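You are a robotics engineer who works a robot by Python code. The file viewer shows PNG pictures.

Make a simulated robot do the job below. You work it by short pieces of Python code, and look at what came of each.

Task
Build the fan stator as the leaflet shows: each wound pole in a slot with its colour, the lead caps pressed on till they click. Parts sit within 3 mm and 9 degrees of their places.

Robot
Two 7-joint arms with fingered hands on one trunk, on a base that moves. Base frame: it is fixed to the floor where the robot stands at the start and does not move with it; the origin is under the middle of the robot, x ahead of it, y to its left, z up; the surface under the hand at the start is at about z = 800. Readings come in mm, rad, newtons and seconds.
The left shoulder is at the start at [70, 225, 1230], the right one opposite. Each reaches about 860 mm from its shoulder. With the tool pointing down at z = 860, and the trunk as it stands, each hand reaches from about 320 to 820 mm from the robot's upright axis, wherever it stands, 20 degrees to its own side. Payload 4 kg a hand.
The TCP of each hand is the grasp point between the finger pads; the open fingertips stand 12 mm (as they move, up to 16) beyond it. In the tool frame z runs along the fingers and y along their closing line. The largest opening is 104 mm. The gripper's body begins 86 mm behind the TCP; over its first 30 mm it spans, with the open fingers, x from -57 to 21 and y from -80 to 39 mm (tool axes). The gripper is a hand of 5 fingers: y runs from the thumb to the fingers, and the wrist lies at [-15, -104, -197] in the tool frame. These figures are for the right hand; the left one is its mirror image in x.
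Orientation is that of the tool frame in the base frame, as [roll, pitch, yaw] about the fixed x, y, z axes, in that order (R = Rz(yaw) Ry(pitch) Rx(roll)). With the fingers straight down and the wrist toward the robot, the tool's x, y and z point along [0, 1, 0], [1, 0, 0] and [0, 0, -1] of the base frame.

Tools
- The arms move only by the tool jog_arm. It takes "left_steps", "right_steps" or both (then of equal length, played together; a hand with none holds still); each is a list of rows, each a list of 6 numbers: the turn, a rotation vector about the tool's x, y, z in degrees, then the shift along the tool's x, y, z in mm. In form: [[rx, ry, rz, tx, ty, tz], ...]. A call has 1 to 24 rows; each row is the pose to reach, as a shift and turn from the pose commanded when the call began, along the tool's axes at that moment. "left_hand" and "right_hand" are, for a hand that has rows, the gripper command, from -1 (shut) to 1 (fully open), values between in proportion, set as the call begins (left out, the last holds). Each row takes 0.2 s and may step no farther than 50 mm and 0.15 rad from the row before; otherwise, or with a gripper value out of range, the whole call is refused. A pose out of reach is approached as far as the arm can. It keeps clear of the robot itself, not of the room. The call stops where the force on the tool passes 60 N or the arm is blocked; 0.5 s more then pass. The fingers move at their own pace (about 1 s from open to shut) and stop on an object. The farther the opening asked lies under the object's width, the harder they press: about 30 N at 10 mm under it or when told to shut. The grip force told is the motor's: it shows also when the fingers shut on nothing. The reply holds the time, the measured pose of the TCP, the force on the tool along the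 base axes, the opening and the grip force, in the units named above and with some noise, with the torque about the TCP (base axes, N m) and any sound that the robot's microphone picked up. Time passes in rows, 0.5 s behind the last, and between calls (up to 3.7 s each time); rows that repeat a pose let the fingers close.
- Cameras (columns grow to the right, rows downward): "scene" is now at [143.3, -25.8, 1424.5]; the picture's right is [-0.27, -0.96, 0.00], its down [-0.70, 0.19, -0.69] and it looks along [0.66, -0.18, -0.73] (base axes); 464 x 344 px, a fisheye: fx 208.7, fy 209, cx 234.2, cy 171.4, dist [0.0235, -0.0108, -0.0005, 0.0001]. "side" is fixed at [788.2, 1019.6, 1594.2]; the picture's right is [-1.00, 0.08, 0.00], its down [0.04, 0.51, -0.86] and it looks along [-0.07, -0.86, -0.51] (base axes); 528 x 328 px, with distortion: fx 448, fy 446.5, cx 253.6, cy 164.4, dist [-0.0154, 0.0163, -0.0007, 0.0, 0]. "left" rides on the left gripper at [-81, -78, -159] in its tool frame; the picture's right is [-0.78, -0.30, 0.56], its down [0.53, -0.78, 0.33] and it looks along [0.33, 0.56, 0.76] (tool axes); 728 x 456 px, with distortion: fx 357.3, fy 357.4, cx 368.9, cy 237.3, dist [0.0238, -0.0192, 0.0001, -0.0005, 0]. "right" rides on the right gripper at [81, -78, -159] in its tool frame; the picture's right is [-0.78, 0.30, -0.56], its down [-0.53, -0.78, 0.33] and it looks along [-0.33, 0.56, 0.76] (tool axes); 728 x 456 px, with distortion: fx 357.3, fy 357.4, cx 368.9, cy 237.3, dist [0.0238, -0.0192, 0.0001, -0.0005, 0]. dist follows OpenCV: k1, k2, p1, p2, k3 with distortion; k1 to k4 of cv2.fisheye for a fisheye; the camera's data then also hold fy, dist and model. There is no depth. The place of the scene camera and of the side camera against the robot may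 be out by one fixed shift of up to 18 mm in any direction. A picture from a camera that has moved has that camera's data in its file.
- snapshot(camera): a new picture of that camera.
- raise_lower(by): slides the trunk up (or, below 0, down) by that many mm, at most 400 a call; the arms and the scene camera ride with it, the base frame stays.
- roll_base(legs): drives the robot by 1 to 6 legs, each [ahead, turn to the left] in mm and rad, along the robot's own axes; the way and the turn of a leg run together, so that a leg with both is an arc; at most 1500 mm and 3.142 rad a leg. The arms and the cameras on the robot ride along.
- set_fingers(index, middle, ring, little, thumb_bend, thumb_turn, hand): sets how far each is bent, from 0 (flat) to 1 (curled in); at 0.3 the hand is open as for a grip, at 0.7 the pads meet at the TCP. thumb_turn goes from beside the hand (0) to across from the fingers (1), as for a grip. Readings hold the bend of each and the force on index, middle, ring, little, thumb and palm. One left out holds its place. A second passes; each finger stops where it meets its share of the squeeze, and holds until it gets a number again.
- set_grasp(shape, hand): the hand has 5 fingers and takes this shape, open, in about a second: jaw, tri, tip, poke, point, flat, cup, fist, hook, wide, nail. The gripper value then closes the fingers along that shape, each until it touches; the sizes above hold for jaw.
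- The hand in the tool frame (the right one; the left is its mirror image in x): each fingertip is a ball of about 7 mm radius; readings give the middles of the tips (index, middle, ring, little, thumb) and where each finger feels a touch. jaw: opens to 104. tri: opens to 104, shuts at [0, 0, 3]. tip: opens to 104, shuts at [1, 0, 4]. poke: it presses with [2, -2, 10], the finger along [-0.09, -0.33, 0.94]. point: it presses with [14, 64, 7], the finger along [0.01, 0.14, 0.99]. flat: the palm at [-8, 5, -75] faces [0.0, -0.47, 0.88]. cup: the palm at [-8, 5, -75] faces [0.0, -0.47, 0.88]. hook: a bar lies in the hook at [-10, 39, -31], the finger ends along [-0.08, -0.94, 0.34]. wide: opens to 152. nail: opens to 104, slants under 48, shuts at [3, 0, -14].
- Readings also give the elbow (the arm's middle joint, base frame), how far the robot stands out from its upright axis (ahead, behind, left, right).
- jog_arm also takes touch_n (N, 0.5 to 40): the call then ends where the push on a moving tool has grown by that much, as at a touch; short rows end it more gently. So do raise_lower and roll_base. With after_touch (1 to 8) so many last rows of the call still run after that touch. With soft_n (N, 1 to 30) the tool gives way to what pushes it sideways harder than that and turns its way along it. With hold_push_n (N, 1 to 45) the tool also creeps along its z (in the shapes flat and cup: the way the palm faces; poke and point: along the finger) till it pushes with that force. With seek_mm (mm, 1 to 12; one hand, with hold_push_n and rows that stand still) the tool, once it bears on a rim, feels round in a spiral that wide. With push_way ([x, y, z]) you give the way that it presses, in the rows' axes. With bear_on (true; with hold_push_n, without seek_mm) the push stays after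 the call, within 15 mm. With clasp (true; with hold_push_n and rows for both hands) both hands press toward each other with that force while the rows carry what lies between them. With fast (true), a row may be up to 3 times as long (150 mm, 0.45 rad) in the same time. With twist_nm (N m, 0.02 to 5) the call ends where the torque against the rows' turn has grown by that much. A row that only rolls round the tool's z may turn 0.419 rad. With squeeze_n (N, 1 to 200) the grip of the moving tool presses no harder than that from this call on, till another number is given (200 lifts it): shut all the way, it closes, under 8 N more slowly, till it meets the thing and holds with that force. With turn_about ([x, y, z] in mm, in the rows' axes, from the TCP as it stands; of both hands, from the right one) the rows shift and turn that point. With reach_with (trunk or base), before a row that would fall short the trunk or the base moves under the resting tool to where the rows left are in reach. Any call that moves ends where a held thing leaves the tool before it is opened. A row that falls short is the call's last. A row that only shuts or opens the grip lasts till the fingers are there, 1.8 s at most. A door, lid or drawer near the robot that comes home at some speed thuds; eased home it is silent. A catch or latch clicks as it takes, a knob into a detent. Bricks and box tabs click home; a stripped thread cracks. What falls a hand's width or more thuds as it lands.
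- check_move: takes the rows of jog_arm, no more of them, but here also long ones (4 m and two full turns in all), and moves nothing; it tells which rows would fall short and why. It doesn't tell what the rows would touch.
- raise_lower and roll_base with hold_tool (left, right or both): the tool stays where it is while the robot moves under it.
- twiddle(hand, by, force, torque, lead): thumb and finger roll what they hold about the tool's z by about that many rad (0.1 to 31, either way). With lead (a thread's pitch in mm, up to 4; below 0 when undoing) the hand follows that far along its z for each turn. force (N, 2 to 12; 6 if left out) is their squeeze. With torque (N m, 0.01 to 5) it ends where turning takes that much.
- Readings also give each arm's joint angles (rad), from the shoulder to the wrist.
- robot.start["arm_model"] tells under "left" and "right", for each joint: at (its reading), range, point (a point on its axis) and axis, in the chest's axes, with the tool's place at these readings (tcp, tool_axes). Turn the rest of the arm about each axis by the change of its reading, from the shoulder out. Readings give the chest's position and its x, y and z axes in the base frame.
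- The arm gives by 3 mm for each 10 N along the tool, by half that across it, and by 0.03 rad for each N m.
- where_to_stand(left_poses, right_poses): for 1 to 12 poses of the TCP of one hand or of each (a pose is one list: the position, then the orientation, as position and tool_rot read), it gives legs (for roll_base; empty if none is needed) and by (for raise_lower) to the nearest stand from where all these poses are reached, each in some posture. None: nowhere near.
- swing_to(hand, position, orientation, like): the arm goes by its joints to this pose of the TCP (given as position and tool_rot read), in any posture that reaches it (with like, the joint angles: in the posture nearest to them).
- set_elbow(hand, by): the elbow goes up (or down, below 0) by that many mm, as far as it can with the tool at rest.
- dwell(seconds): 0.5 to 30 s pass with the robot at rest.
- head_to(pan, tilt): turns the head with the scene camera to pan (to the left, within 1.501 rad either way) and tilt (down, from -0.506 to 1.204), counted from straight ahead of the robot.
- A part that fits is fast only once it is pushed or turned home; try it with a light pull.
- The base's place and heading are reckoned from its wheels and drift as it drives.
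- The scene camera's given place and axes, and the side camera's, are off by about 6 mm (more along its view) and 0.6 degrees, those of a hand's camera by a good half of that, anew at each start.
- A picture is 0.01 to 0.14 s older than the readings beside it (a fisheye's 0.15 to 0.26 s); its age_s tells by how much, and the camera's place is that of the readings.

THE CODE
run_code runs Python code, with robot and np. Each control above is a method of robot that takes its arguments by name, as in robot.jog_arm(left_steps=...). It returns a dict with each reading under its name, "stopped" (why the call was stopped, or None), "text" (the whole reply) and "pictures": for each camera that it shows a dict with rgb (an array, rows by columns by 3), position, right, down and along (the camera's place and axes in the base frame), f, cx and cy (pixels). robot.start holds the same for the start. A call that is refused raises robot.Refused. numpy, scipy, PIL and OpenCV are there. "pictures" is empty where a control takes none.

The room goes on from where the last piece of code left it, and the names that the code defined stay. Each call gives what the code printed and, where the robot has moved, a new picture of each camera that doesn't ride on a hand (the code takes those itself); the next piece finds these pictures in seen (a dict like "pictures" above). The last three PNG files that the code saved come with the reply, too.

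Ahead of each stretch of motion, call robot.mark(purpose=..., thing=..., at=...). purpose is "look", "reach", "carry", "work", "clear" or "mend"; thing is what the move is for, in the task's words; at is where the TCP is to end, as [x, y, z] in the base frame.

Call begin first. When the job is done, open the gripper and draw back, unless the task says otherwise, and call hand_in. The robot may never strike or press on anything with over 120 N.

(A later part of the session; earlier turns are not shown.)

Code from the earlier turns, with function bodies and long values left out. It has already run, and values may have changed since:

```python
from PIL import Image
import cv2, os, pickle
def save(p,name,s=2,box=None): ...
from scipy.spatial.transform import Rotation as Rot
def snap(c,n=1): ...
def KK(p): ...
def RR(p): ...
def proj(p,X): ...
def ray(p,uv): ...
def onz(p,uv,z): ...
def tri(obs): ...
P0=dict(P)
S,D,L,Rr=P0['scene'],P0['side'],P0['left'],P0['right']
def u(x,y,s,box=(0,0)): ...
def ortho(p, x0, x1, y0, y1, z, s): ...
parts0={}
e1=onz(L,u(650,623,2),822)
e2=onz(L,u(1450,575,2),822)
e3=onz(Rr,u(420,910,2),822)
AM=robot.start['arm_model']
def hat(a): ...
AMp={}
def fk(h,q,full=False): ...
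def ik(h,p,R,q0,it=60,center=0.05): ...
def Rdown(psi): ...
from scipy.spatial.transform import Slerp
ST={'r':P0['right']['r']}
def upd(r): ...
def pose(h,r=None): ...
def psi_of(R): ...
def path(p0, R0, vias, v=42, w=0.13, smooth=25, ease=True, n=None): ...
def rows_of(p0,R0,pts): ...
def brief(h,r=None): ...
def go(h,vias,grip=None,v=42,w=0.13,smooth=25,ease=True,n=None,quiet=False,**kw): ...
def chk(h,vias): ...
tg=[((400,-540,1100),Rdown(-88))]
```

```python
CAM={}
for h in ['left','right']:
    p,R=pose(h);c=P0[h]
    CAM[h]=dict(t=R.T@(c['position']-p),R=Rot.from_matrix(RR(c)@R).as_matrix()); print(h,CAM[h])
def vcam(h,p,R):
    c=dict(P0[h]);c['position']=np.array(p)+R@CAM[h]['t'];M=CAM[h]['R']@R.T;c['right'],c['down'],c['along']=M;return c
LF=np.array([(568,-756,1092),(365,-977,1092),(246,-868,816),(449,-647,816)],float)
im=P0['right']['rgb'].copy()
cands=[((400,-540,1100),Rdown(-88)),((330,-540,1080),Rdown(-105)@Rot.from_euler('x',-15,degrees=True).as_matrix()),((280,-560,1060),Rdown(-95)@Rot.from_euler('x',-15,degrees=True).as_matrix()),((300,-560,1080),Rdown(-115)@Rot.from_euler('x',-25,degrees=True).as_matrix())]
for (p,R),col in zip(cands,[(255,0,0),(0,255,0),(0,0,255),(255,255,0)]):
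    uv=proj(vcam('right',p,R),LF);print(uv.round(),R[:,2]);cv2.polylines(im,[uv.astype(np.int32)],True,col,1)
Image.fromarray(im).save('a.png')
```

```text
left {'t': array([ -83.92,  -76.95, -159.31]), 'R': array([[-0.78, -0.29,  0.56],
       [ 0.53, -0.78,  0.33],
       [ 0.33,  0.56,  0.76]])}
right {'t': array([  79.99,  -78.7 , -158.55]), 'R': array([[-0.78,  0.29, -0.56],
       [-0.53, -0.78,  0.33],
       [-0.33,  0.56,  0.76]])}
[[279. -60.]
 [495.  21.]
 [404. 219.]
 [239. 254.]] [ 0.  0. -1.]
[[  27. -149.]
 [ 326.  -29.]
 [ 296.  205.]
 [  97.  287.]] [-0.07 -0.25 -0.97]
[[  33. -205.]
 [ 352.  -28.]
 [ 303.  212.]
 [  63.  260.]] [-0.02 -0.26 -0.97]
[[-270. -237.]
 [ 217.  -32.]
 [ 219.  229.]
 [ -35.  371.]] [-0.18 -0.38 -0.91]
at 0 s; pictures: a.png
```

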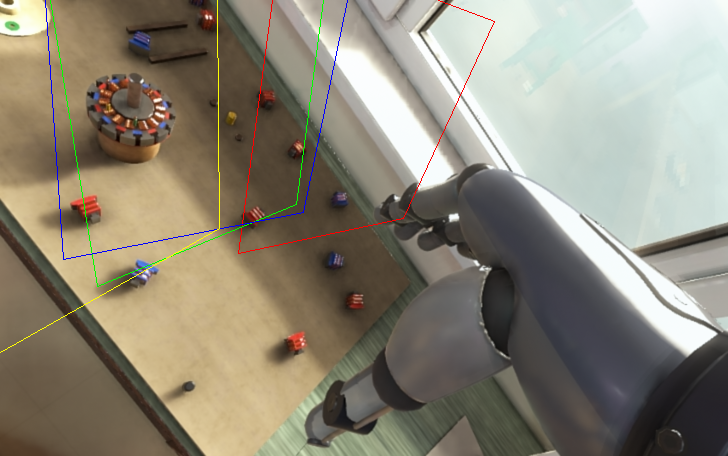

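```python
from scipy.optimize import least_squares
nrm=np.array([-0.635,0.583,0.506])
def f(x):
    R=Rdown(x[3])@Rot.from_euler('xy',x[4:6],degrees=True).as_matrix()
    uv=proj(vcam('right',x[:3],R),LF)
    e=np.r_[np.maximum(0,25-uv[:,0]),np.maximum(0,uv[:,0]-375),np.maximum(0,20-uv[:,1]),np.maximum(0,uv[:,1]-420)]
    dist=(x[:3]-LF[0])@nrm
    return np.r_[e,(dist-190)*0.3,x[4:6]*0.3,(x[:3]-[505,-323,1195])*0.03,x[3]*0.05]
o=least_squares(f,[350,-540,1100,-95,10,0]);x=o.x;print(x)
Rl=Rdown(x[3])@Rot.from_euler('xy',x[4:6],degrees=True).as_matrix();print(proj(vcam('right',x[:3],Rl),LF),Rl[:,2])
print(chk('right',[(x[:3],Rl)]))
ps=np.array([robot.snapshot(camera='left')['pictures']['left']['position'] for i in range(10)]);print(ps.mean(0),ps.std(0))
```

```text
[ 602.28 -460.24 1174.06 -121.3    -9.32    0.59]
[[281.16  64.11]
 [375.13  19.93]
 [353.8  179.63]
 [285.79 265.17]] [-0.08 -0.14 -0.99]
every row is in reach
right fingertips at the last pose, as now bent (base frame): [[577.0, -514.0, 1180.0], [562.0, -506.0, 1179.0], [548.0, -496.0, 1183.0], [537.0, -484.0, 1201.0], [632.0, -412.0, 1162.0]]
[ 496.1   52.2 1267.7] [0. 0. 0.]
at 0 s; pictures: scene, side
```

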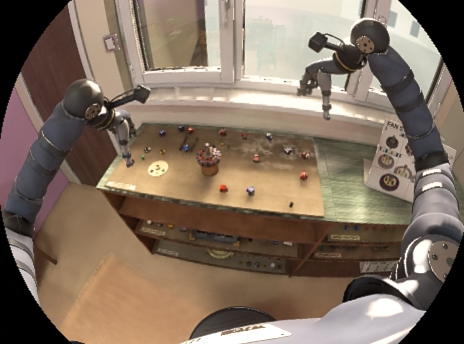

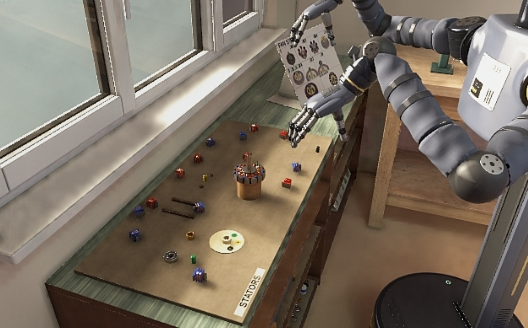

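```python
def f(x):
    R=Rdown(x[3])@Rot.from_euler('xy',x[4:6],degrees=True).as_matrix()
    uv=proj(vcam('right',x[:3],R),LF)
    e=np.r_[np.maximum(0,25-uv[:,0]),np.maximum(0,uv[:,0]-375),np.maximum(0,20-uv[:,1]),np.maximum(0,uv[:,1]-420)]
    dist=(x[:3]-LF[0])@nrm
    a=np.sqrt(cv2.contourArea(uv.astype(np.float32))) if False else np.sqrt(0.5*abs(np.sum(uv[:,0]*np.roll(uv[:,1],1)-uv[:,1]*np.roll(uv[:,0],1))))
    return np.r_[e,max(0,170-dist),(280-a)*0.5,x[4:6]*0.15,(x[:3]-[450,-400,1150])*0.03,x[3]*0.05]
o=least_squares(f,[350,-540,1100,-95,25,0]);x=o.x;print(x)
Rl=Rdown(x[3])@Rot.from_euler('xy',x[4:6],degrees=True).as_matrix();print(proj(vcam('right',x[:3],Rl),LF),Rl[:,2])
print(chk('right',[(x[:3],Rl)]))
```

```text
[ 361.67 -617.41 1103.96 -104.71   -9.33    9.51]
[[ 24.95  19.92]
 [350.84  19.98]
 [344.84 247.78]
 [165.32 373.24]] [ 0.12 -0.2  -0.97]
every row is in reach
right fingertips at the last pose, as now bent (base frame): [[351.0, -675.0, 1111.0], [335.0, -672.0, 1107.0], [318.0, -667.0, 1108.0], [302.0, -657.0, 1124.0], [378.0, -562.0, 1092.0]]
at 0 s; pictures: scene, side
```

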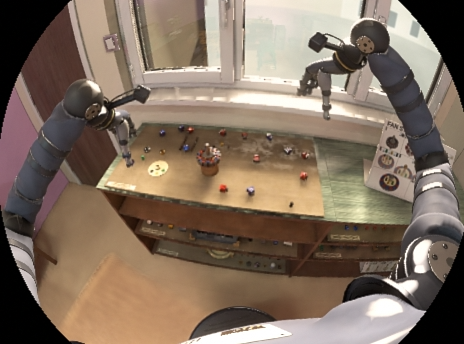

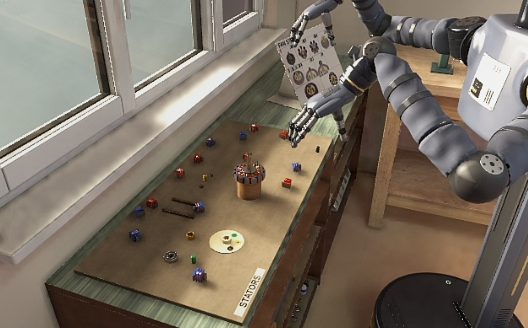

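```python
robot.mark(purpose='look',thing='leaflet',at=[362,-617,1104])
go('right',[(x[:3],Rl)])
PL=snap('right',8);print(ST['r']['right_joint angles'],ST['r']['right_elbow'])
p,R=pose('right');print(R.T@(PL['position']-p))
save(PL,'a.png',3.5,(0,0,420,400))
```

```text
right t 3.7 p [ 361.7 -617.5 1104.4] psi -106.3 z [ 0.11 -0.2  -0.97] F [0.1, 0.9, 0.6] T [0.02, -0.01, 0.02] w 103.5 g 0.1 stop None
[0.833, 1.721, -0.763, 1.993, -2.231, 1.894, -1.072] [54.4, -554.2, 1261.4]
[  82.63  -77.88 -157.47]
at 4 s; pictures: scene, side, a.png
```

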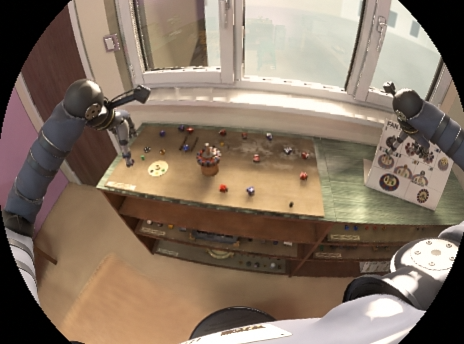

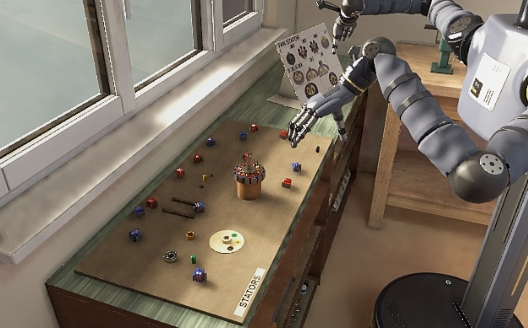

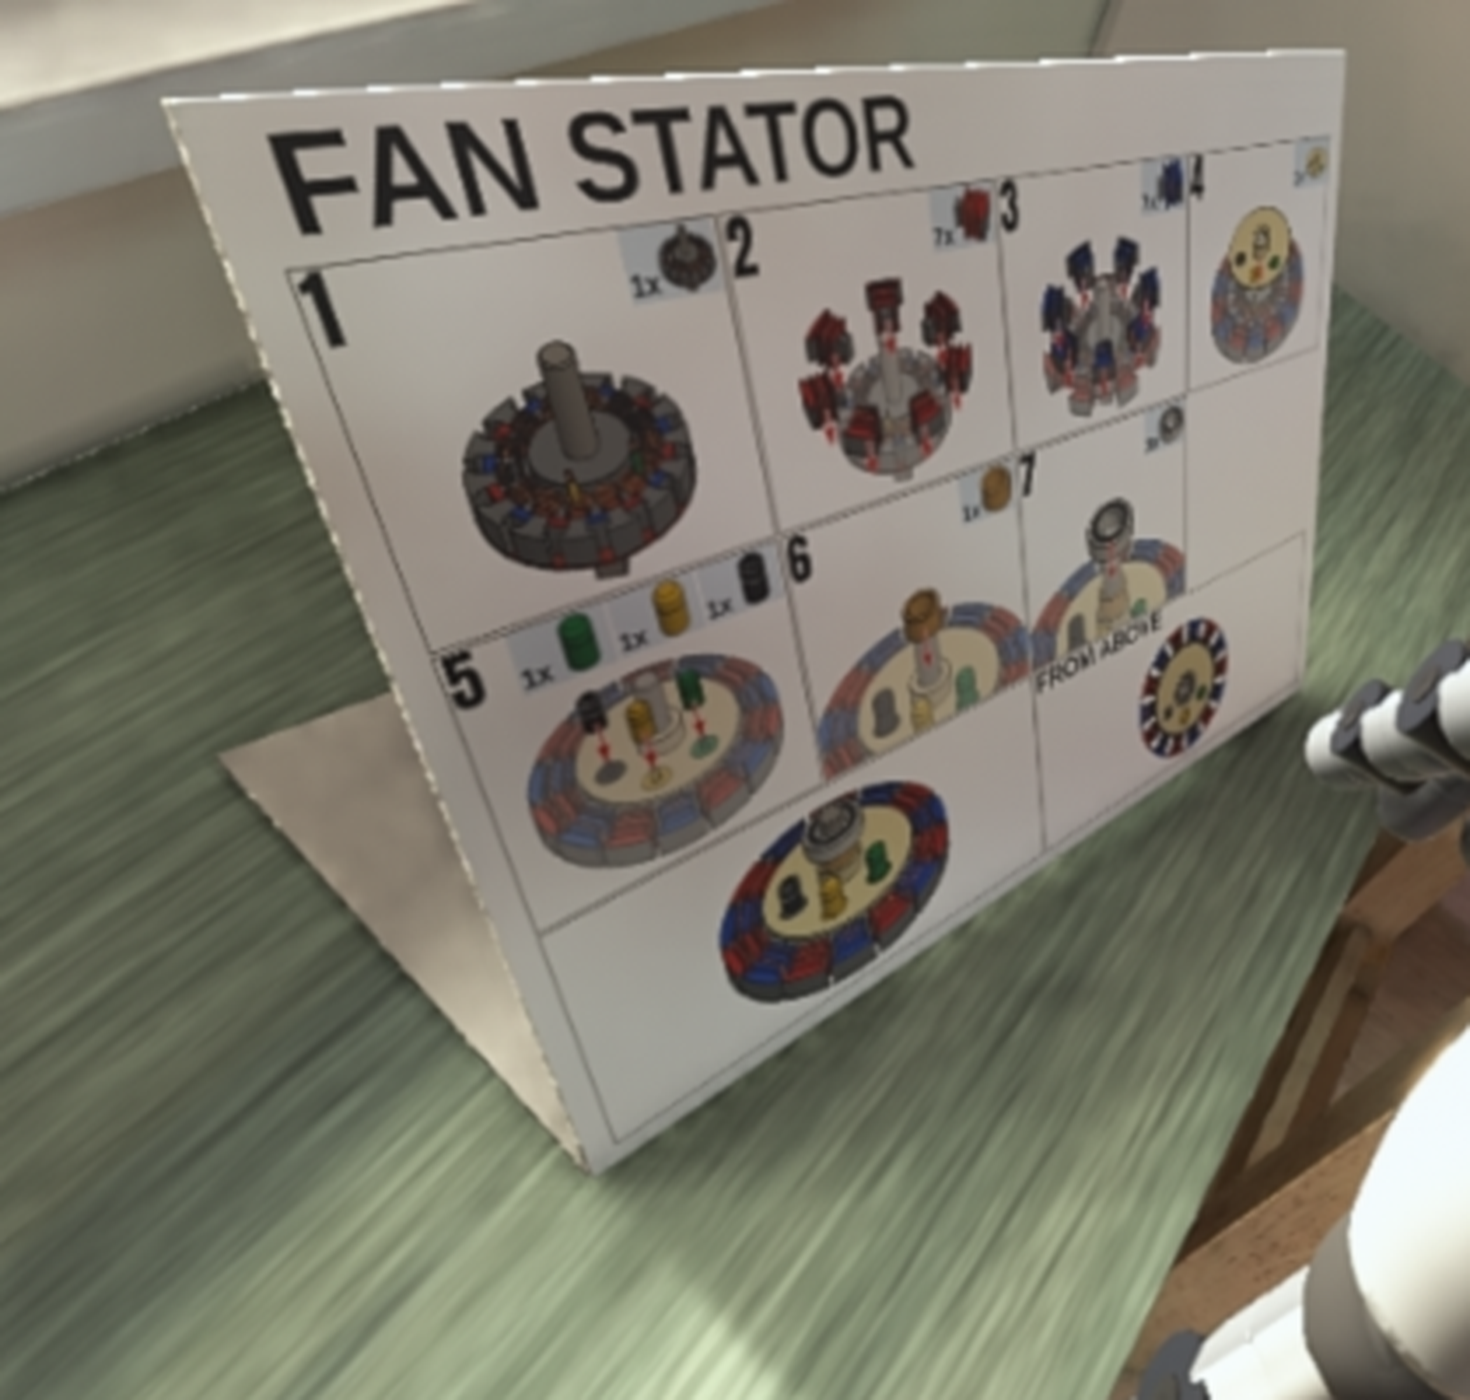

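```python
src=np.array([u(163,98,3.5),u(1343,48,3.5),u(1303,700,3.5),u(595,1175,3.5)],np.float32)
und=cv2.undistortPoints(src.reshape(-1,1,2),KK(PL),PL['dist'],P=KK(PL)).reshape(-1,2)
imu=cv2.undistort(PL['rgb'],KK(PL),PL['dist'])
H=cv2.getPerspectiveTransform(und,np.float32([[0,0],[1800,0],[1800,1500],[0,1500]]))
w=cv2.warpPerspective(imu,H,(1800,1500),flags=cv2.INTER_LANCZOS4)
w=np.clip(255*(w/200.)**0.8,0,255).astype(np.uint8)
Image.fromarray(w).save('a.png')
save(PL,'b.png',10,(120,60,290,175))
def tiles(items,name,cols=4):
    h=max(i.shape[0] for i in items);w=max(i.shape[1] for i in items);n=len(items);rows=(n+cols-1)//cols
    o=np.zeros((rows*h,min(cols,n)*w,3),np.uint8)
    for k,i in enumerate(items): o[k//cols*h:k//cols*h+i.shape[0],k%cols*w:k%cols*w+i.shape[1]]=i
    Image.fromarray(o).save(name)
def gam(im,g=0.7): return (255*(im/255.)**g).astype(np.uint8)
def view(p,X,half=30,N=360,g=0.7):
    # virtual upright pinhole view from camera p centred on X
    a=np.array(X,float)-p['position'];d=np.linalg.norm(a);a/=d
    r=np.cross(a,[0,0,1.]);r/=np.linalg.norm(r);dn=np.cross(a,r)
    t=(np.arange(N)+.5)/N*2*half-half;U,V=np.meshgrid(t,t)
    uv=proj(p,X+U[...,None]*r+V[...,None]*dn).astype(np.float32)
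    return gam(cv2.remap(p['rgb'],uv[...,0],uv[...,1],cv2.INTER_LANCZOS4),g)
it=[]
for n in ['rA','bA','rB','rC','rD','bB','bC','rE','rF','rG','bD']:
    im=view(Rr,parts0[n],28,330);cv2.putText(im,n+' R',(5,25),0,.8,(255,255,255),2);it.append(im)
for n in ['rA','rF','rG','bD','bE','bF']:
    im=view(L,parts0[n],28,330);cv2.putText(im,n+' L',(5,25),0,.8,(255,255,255),2);it.append(im)
for n in ['bush','bear','capG']:
    it.append(view(L,parts0[n],28,330))
tiles(it,'c.png',5)
```

```text
at 4 s; pictures: a.png, b.png, c.png
```

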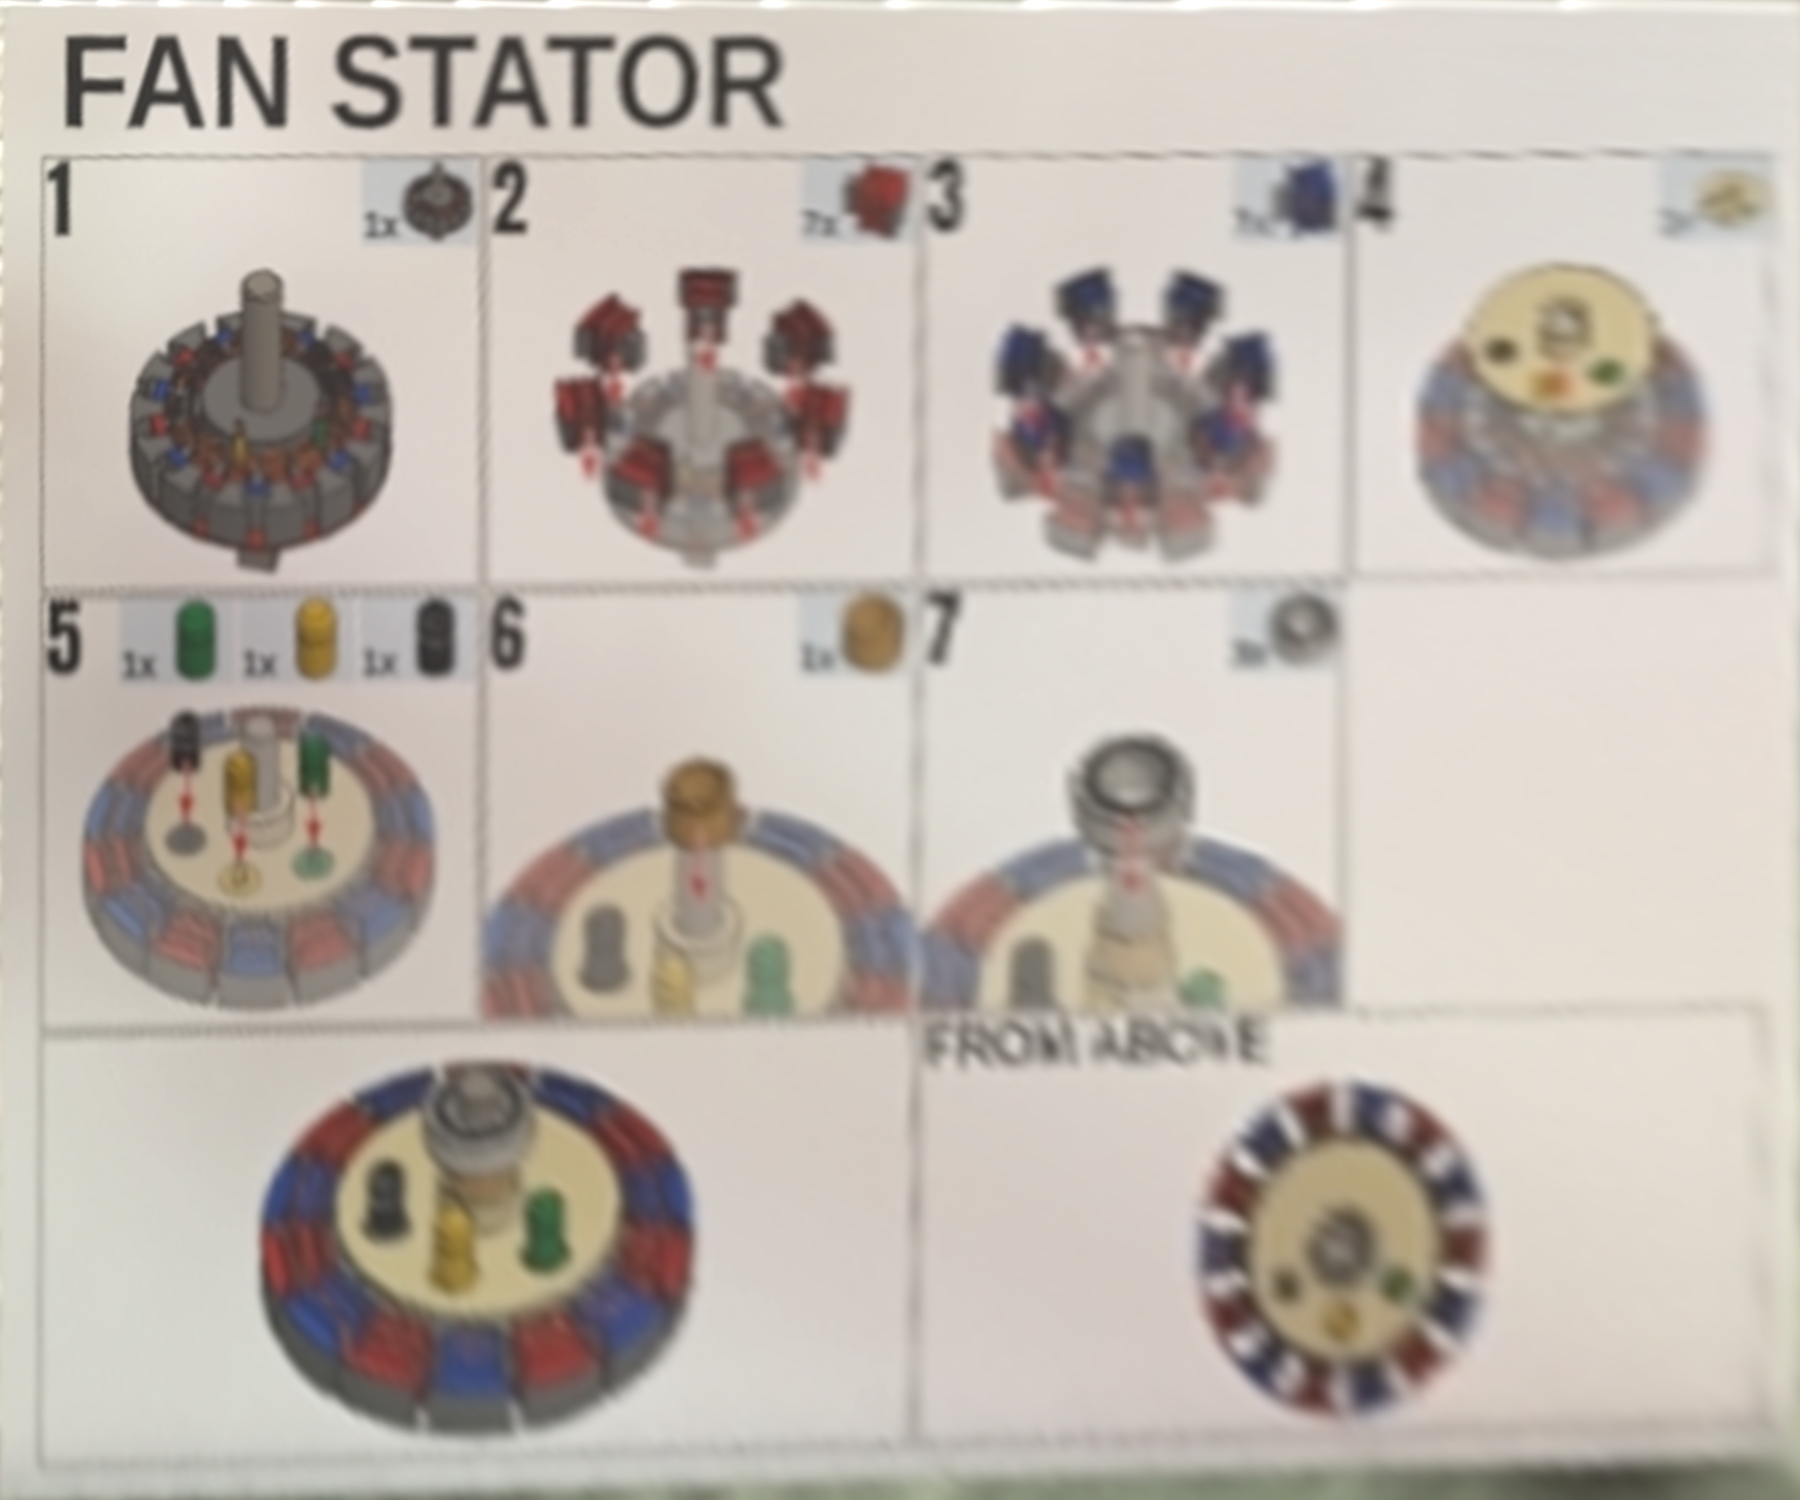

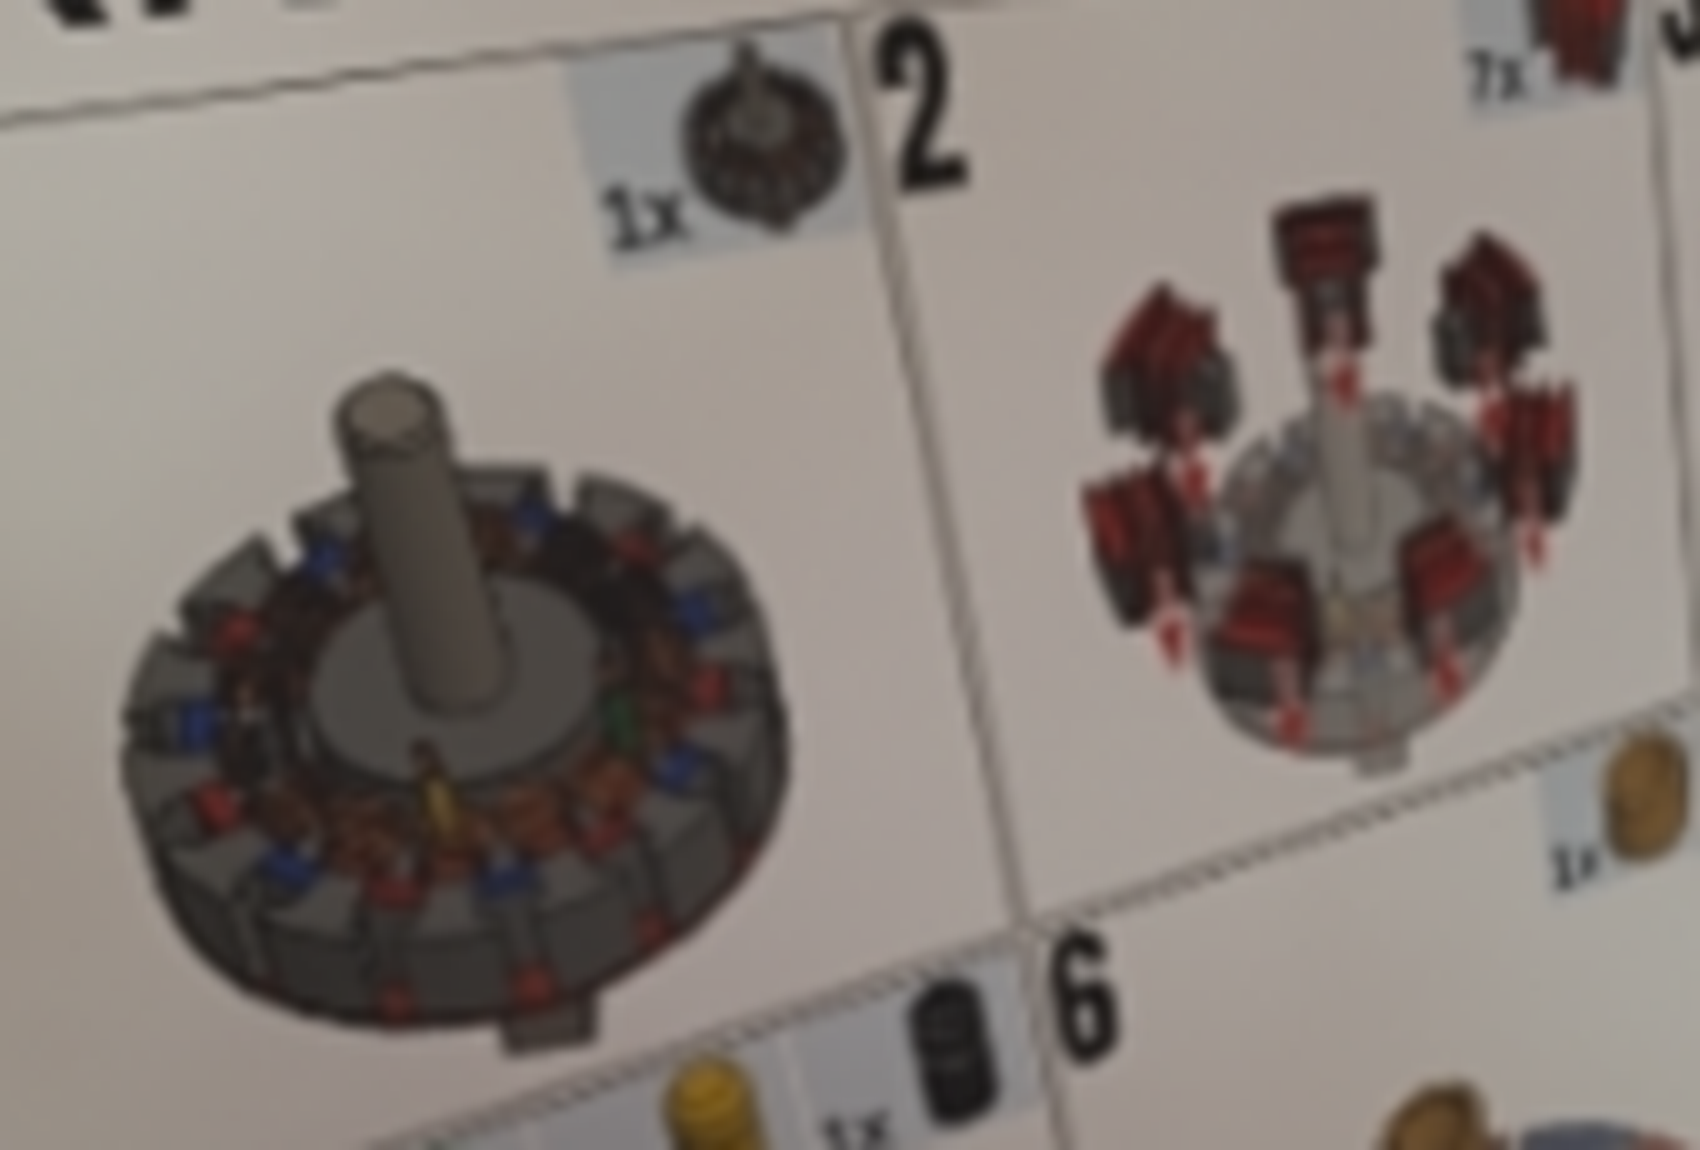

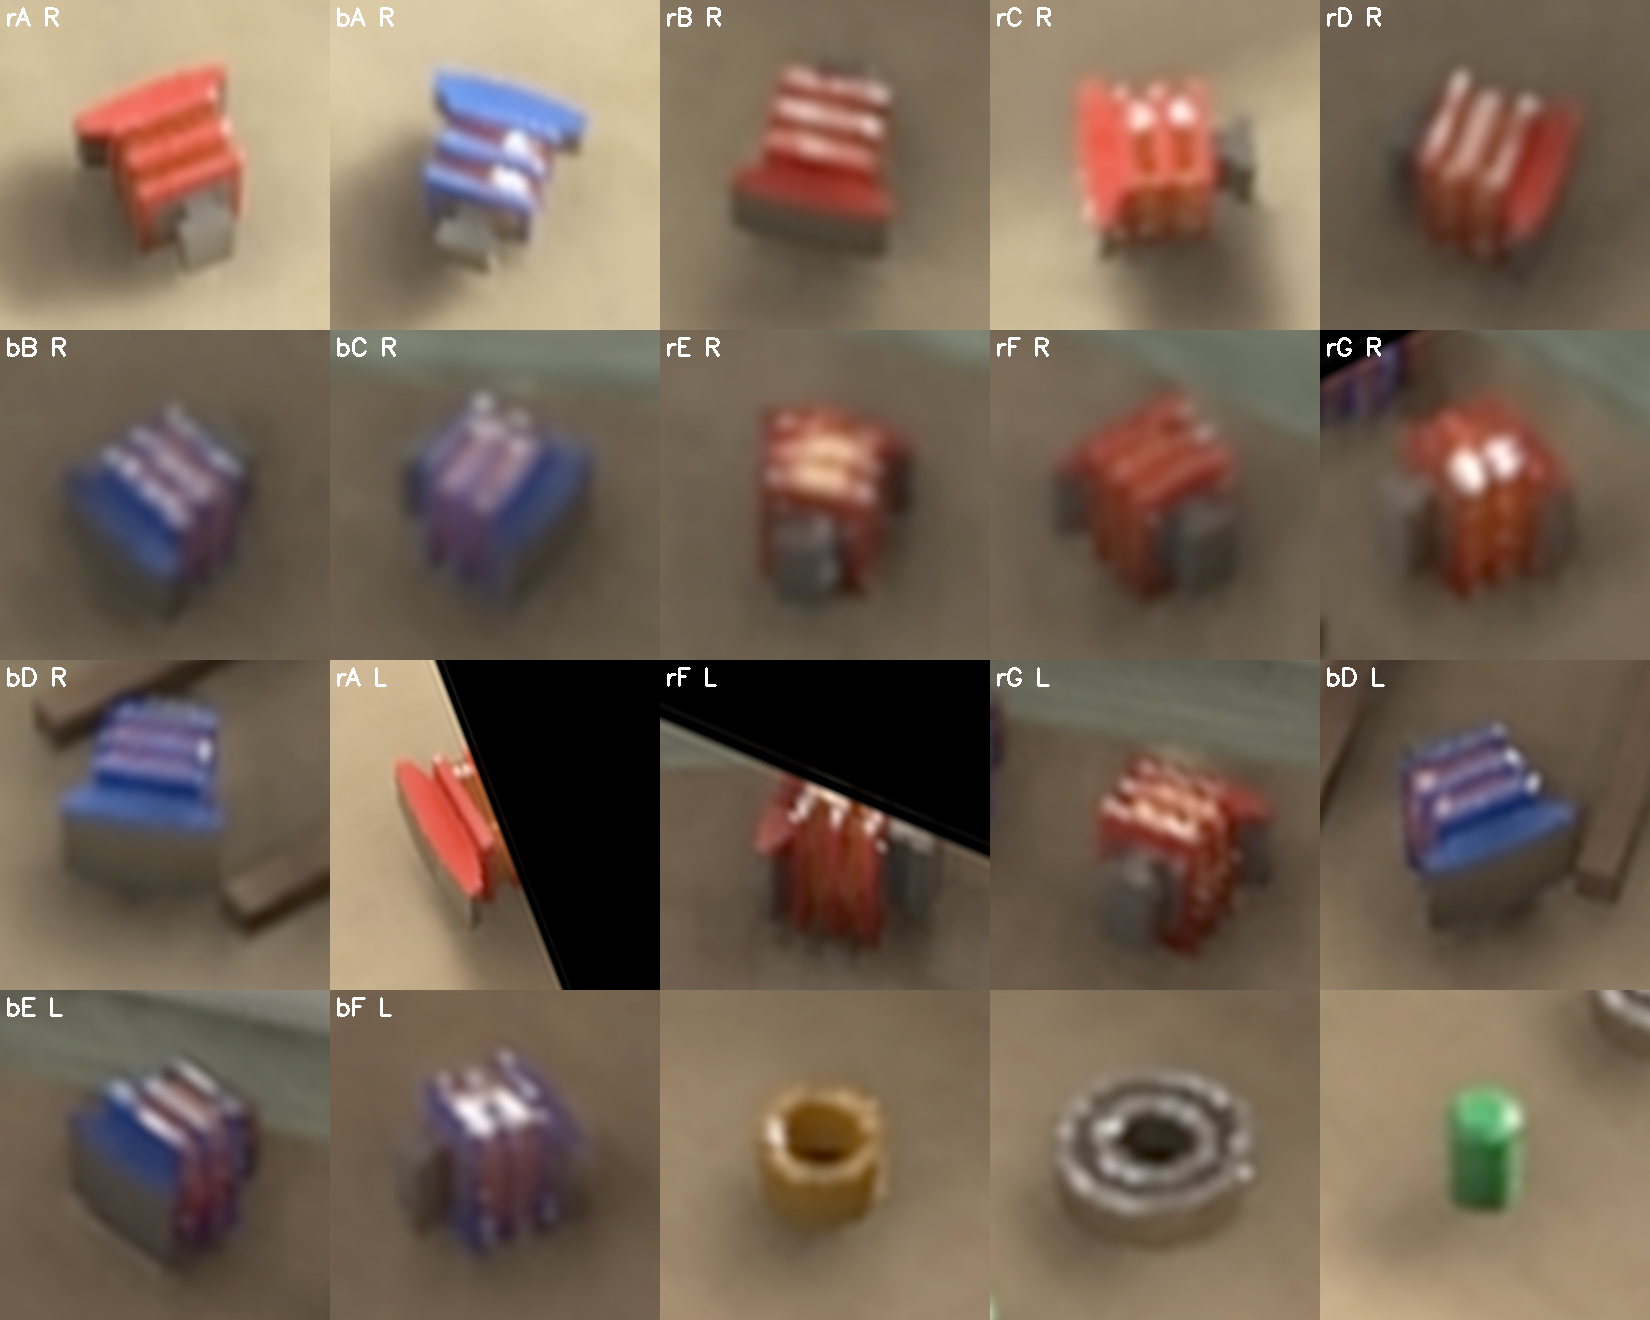

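```python
for h in [100,150,200,250,300]:
    a=[onz(S,np.array(q,float),h) for q in [(235,308),(200,322),(268,319)]]+[onz(D,u(*q,3),h) for q in [(1127,925),(1290,820),(1180,850)]]
    print(h,[round(np.hypot(*v[:2])) for v in a])
it=[]
for n in ['rA','bA','rB','rC','rD','bB','bC','rE','rF','rG','bD','bE','bF','bG']:
    c=Rr if n in ['rA','bA','rB','rC','rD','bB','bC','rE','rF'] else L if n!='bG' else D
    X=parts0[n];X=X+(c['position']-X)*(6/(c['position'][2]-X[2]))
    im=gam(ortho(c,X[0]-30,X[0]+30,X[1]-30,X[1]+30,844,5));cv2.putText(im,n,(5,25),0,.8,(255,255,255),2);it.append(im)
it.append(view(D,parts0['bG'],30,300))
tiles(it,'a.png',5)
```

```text
100 [292, 290, 284, 301, 448, 382]
150 [287, 283, 277, 282, 393, 340]
200 [281, 276, 270, 269, 338, 302]
250 [276, 269, 264, 265, 285, 269]
300 [270, 263, 257, 269, 233, 244]
at 4 s; pictures: a.png
```

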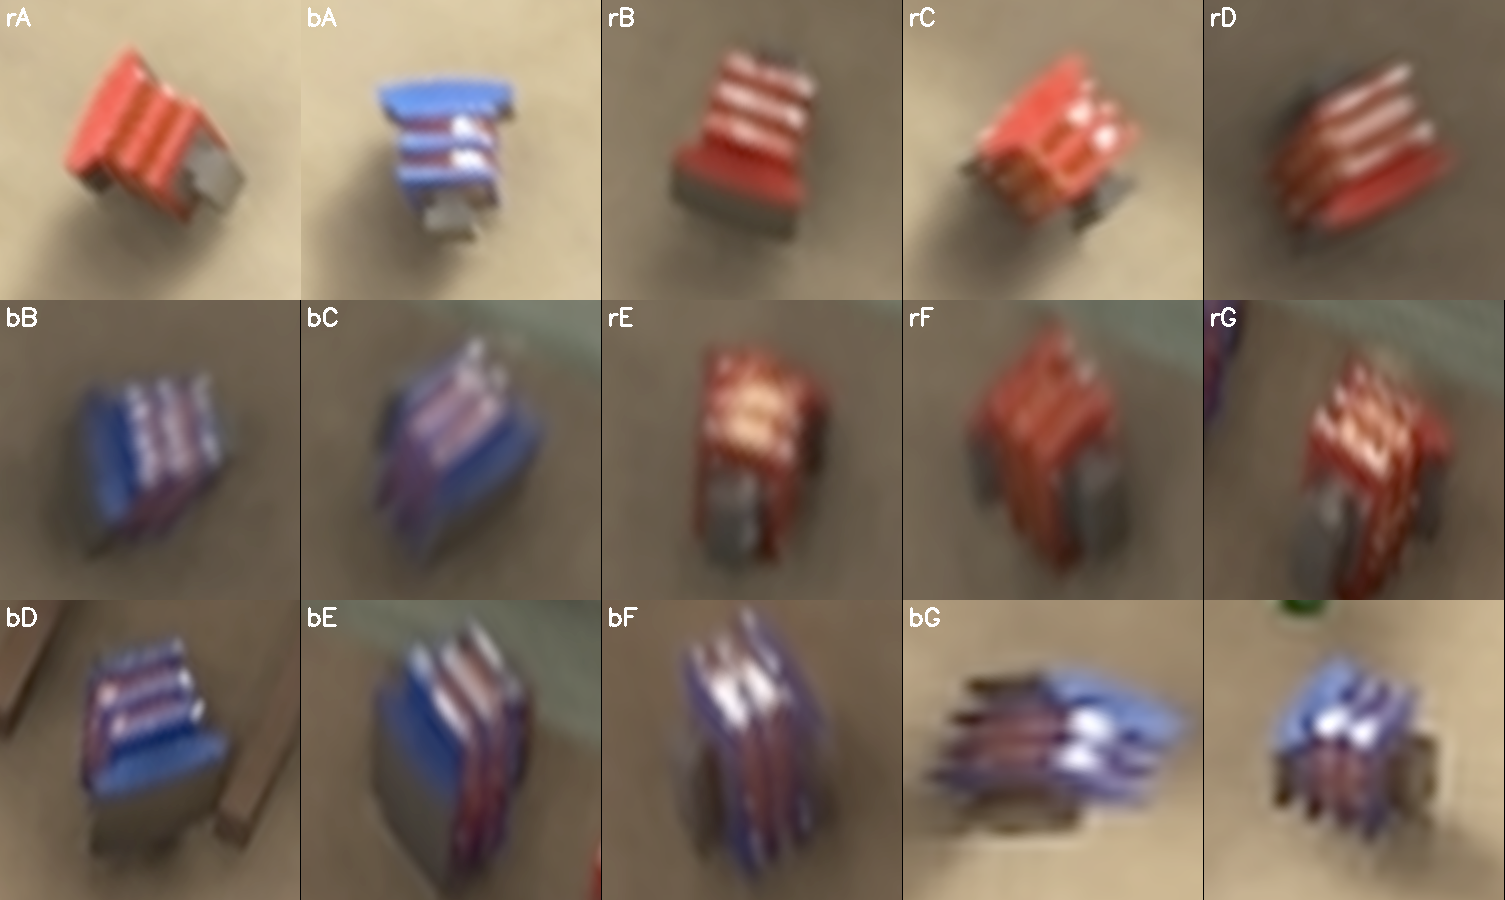

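```python
key0=dict(rA=-121,bA=-178,rB=-16,rC=-137,rD=29,bB=-80,bC=40,rE=168,rF=-137,rG=140,bD=20,bE=-56,bF=112,bG=165)
def Rz(d): return Rot.from_euler('z',d,degrees=True).as_matrix()
def Ry(d): return Rot.from_euler('y',d,degrees=True).as_matrix()
def Rx(d): return Rot.from_euler('x',d,degrees=True).as_matrix()
def wrap(a): return (a+180)%360-180
nh=np.array([np.cos(np.radians(-24.5)),np.sin(np.radians(-24.5)),0]);th=np.array([-nh[1],nh[0],0])
def feas(h,X,R,B,hd,cz):
    Q=Rz(hd);p=Q.T@(np.array(X)-B);p[2]=X[2]-cz;Rc=Q.T@R
    best=None
    ps=psi_of(Rc)
    for j7 in ([0.9+ (ps if h=='left' else -ps)*0.017]):
        q,ep,er,mg=ik(h,p,Rc,[1.0,0.5,-0.7,1.3,0.8,-1.3,np.clip(j7,-2.7,2.7)],50)
        if ep<2 and er<0.02: best=(round(float(mg),2),round(float(q[3]),2))
    return best
B=215*nh+205*th;print(B)
for cz in [1230,1130]:
  print('chest z',cz)
  for n in key0:
    X=parts0[n].copy();X[2]=840;o=[]
    for h in ['right','left']:
        for opt in (1,-1):
            sg=(1 if h=='right' else -1)*opt
            psi=key0[n]-90*sg
            res=None
            for tl in (0,15,-15,25,-25):
                res=feas(h,X,Rdown(psi)@Ry(tl),B,-24.5,cz)
                if res and res[1]>0.35 and res[0]>0.1: o.append('%s%s psi%4d tilt%3d %s'%(h[0],'+' if opt>0 else '-',wrap(psi+24.5),-tl*sg,res));break
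    print(n,' | '.join(o))
```

```text
[280.65  97.38   0.  ]
chest z 1230
rA r+ psi 173 tilt  0 (0.46, 1.56) | r- psi  -6 tilt  0 (0.23, 2.21) | l+ psi  -6 tilt  0 (0.28, 2.02)
bA r+ psi 116 tilt  0 (0.65, 1.87) | r- psi -63 tilt 15 (0.28, 2.24) | l+ psi -63 tilt  0 (0.53, 1.78)
rB r+ psi -81 tilt  0 (0.17, 1.42) | r- psi  98 tilt  0 (0.68, 1.26) | l- psi -81 tilt  0 (0.35, 0.99)
rC r+ psi 157 tilt  0 (0.26, 1.11) | r- psi -22 tilt  0 (0.49, 2.02)
rD r+ psi -36 tilt  0 (0.74, 1.53)
bB r+ psi-145 tilt-25 (0.13, 0.6) | r- psi  34 tilt  0 (1.05, 1.33)
bC r+ psi -25 tilt  0 (0.78, 1.07)
rE r+ psi 102 tilt 25 (0.62, 0.7) | r- psi -77 tilt 15 (0.32, 0.68) | l+ psi -77 tilt 25 (0.33, 0.69)
rF r- psi -22 tilt  0 (0.21, 0.54) | l+ psi -22 tilt  0 (0.51, 0.85)
rG l+ psi-105 tilt 25 (0.43, 0.47) | l- psi  74 tilt  0 (0.34, 0.38)
bD r+ psi -45 tilt-25 (0.15, 1.13) | r- psi 134 tilt-25 (0.3, 0.74) | l- psi -45 tilt  0 (0.91, 1.61)
bE l+ psi  58 tilt  0 (0.59, 0.75)
bF l- psi  46 tilt  0 (0.63, 1.24)
bG l+ psi -80 tilt  0 (0.71, 1.45) | l- psi  99 tilt  0 (0.16, 1.75)
chest z 1130
rA r+ psi 173 tilt  0 (0.41, 1.7) | r- psi  -6 tilt  0 (0.13, 2.38) | l+ psi  -6 tilt  0 (0.32, 2.18)
bA r+ psi 116 tilt  0 (0.5, 2.01) | r- psi -63 tilt-15 (0.26, 2.09) | l+ psi -63 tilt  0 (0.54, 1.92)
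rB r+ psi -81 tilt  0 (0.24, 1.56) | r- psi  98 tilt  0 (0.62, 1.41) | l- psi -81 tilt  0 (0.41, 1.16)
rC r+ psi 157 tilt  0 (0.16, 1.27) | r- psi -22 tilt  0 (0.34, 2.17)
rD r+ psi -36 tilt  0 (0.6, 1.67)
bB r- psi  34 tilt  0 (0.9, 1.48)
bC r+ psi -25 tilt  0 (0.65, 1.23)
rE r+ psi 102 tilt 15 (0.61, 0.64) | r- psi -77 tilt 15 (0.25, 0.92) | l+ psi -77 tilt 15 (0.33, 0.69)
rF r- psi -22 tilt  0 (0.32, 0.81) | l+ psi -22 tilt  0 (0.58, 1.04)
rG l+ psi-105 tilt 15 (0.35, 0.39) | l- psi  74 tilt  0 (0.31, 0.72)
bD r+ psi -45 tilt-15 (0.15, 1.15) | r- psi 134 tilt-15 (0.25, 0.7) | l- psi -45 tilt  0 (0.77, 1.74)
bE l+ psi  58 tilt  0 (0.43, 0.96)
bF l- psi  46 tilt  0 (0.51, 1.39)
bG l+ psi -80 tilt  0 (0.62, 1.59) | l- psi  99 tilt  0 (0.13, 1.89)
at 4 s; pictures: none, as the robot has not moved
```

```python
B=212*nh+205*th
Hr=np.array([500,-215,1100.]);Hw=B+Rz(-24.5)@Hr
robot.mark(purpose='reach',thing='red pole',at=Hw.round().tolist())
go('right',[(Hr,Rdown(-81))])
x0,y0,h0=ST['r']['robot x, y, heading'];a=np.arctan2(B[1],B[0]);d=np.hypot(B[0],B[1])
r=upd(robot.roll_base(legs=[[0,float(a)],[float(d),0],[0,float(np.radians(-24.5)-a)]]))
print(r['text'])
```

```text
right t 7.9 p [ 498.4 -216.4 1097.7] psi -81.2 z [ 0. -0. -1.] F [0.7, 0.4, 0.0] T [-0.05, -0.02, 0.0] w 103.7 g 0.1 stop None
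time: 13.2
left_position: [857.3, -18.9, 1108.2]
left_tool_rot: [-3.141, 0.001, 1.13]
left_contact_force: [-0.2, -0.3, -0.3]
left_ft_torque: [-0.01, 0.01, -0.01]
left_width: 103.7
left_grip_force: 0.1
left_shape: jaw
left_bend: [0.3, 0.3, 0.3, 0.3, 0.3, 0.97]
left_finger forces: [0.0, 0.1, 0.0, 0.1, 0.1, 0.1]
left_fingertips: [[-5.9, 58.0, 3.0], [11.1, 58.5, 4.6], [27.4, 60.4, 0.5], [43.0, 57.6, -18.8], [-0.2, -59.1, 1.4]]
left_joint angles: [1.286, 0.599, -0.963, 1.871, 0.862, -1.74, 0.972]
left_elbow: [761.0, 311.7, 1164.5]
right_position: [642.7, -306.8, 1097.9]
right_tool_rot: [3.138, -0.003, -0.285]
right_contact_force: [0.3, 0.8, -0.6]
right_ft_torque: [0.01, -0.04, -0.03]
right_width: 103.7
right_grip_force: 0.1
right_shape: jaw
right_bend: [0.3, 0.3, 0.3, 0.3, 0.3, 0.97]
right_finger forces: [0.0, 0.0, 0.0, 0.0, 0.1, 0.0]
right_fingertips: [[6.1, 58.0, 3.1], [-11.4, 58.5, 3.9], [-28.3, 59.2, -0.2], [-43.2, 57.1, -18.2], [0.0, -58.6, 1.4]]
right_joint angles: [-1.148, 2.562, 1.241, 1.848, -1.599, 1.948, -0.578]
right_elbow: [417.3, -395.4, 1342.5]
trunk travel left (down, up): [-726.0, 214.0]
robot x, y, heading: [278.8, 100.9, -0.44]
stands out: [649.0, 270.0, 475.0, 461.0]
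chest position: [282.1, 99.5, 1231.1]
chest axes: [[0.9049, -0.4256, -0.0002], [0.4256, 0.9049, -0.0006], [0.0005, 0.0005, 1.0]]
head pan, tilt: [-0.269, 0.812]
at 13 s; pictures: scene, side
```

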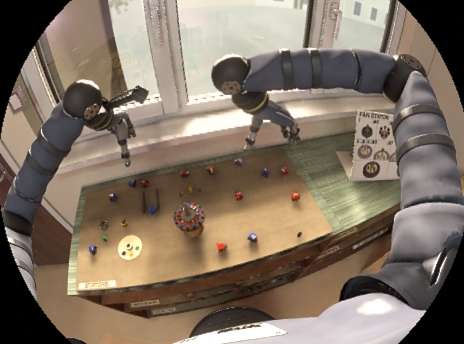

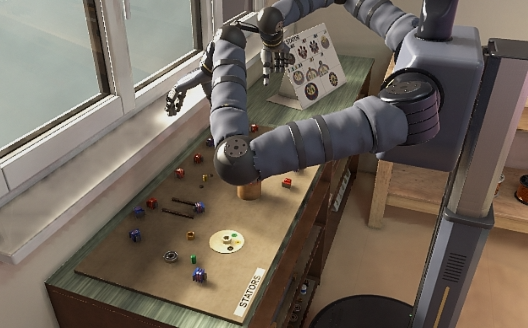

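```python
VIEWS=[]
def shot(h,n=6,tag=''):
    p=snap(h,n);p['tcp']=pose(h);p['h']=h;p['tag']=tag;p['st']=dict(ST['r']);VIEWS.append(p);return p
l1=shot('left',8);r1=shot('right',8)
upd(robot.raise_lower(by=-80))
upd(robot.set_grasp(shape='tip',hand='right'));r=upd(robot.set_grasp(shape='tip',hand='left'));print(r['text'])
l2=shot('left',8);r2=shot('right',8)
for c in VIEWS:
    p,R=c['tcp'];print(c['h'],R.T@(c['position']-p),np.degrees(Rot.from_matrix(RR(c)@R@CAM[c['h']]['R'].T).as_rotvec()))
save(l2,'a.png');save(r2,'b.png')
```

```text
time: 16.6
left_position: [858.3, -19.9, 1028.6]
left_tool_rot: [-3.141, 0.001, 1.132]
left_contact_force: [-0.3, -0.8, 0.1]
left_ft_torque: [-0.01, 0.0, 0.0]
left_width: 98.1
left_grip_force: 0.0
left_shape: tip
left_bend: [0.31, 0.9, 0.93, 0.92, 0.3, 0.97]
left_finger forces: [0.1, 0.0, 0.0, 0.0, 0.0, 0.0]
left_fingertips: [[-0.5, 57.8, 2.6], [8.6, -3.2, -42.5], [24.9, -7.2, -52.2], [37.1, -9.6, -55.2], [-0.2, -59.1, 1.4]]
left_joint angles: [1.283, 0.599, -0.962, 1.873, 0.86, -1.74, 0.972]
left_elbow: [760.3, 313.7, 1084.3]
right_position: [642.1, -307.7, 1018.8]
right_tool_rot: [3.14, -0.003, -0.285]
right_contact_force: [-0.1, 0.3, -0.2]
right_ft_torque: [0.03, -0.05, -0.01]
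right_width: 98.2
right_grip_force: 0.1
right_shape: tip
right_bend: [0.31, 0.93, 0.95, 0.96, 0.3, 0.97]
right_finger forces: [0.0, 0.0, 0.0, 0.0, 0.1, 0.0]
right_fingertips: [[-0.3, 57.6, 1.3], [-9.2, -3.6, -47.2], [-24.9, -7.2, -54.8], [-37.0, -7.7, -62.5], [0.3, -60.5, 1.9]]
right_joint angles: [-1.15, 2.562, 1.241, 1.848, -1.6, 1.948, -0.576]
right_elbow: [422.0, -397.7, 1260.6]
trunk travel left (down, up): [-646.0, 294.0]
robot x, y, heading: [278.8, 100.9, -0.438]
stands out: [640.0, 270.0, 474.0, 461.0]
chest position: [280.6, 99.0, 1152.3]
chest axes: [[0.9052, -0.425, -0.0002], [0.425, 0.9052, 0.0], [0.0001, -0.0001, 1.0]]
head pan, tilt: [-0.269, 0.812]
left [ -84.19  -75.55 -156.47] [ 0.05  0.01 -0.27]
right [  80.96  -76.47 -158.23] [ 0.1   0.21 -0.06]
left [ -83.42  -77.23 -156.87] [ 0.09  0.08 -0.19]
right [  81.45  -77.97 -158.08] [ 0.01  0.01 -0.12]
at 17 s; pictures: scene, side, a.png, b.png
```

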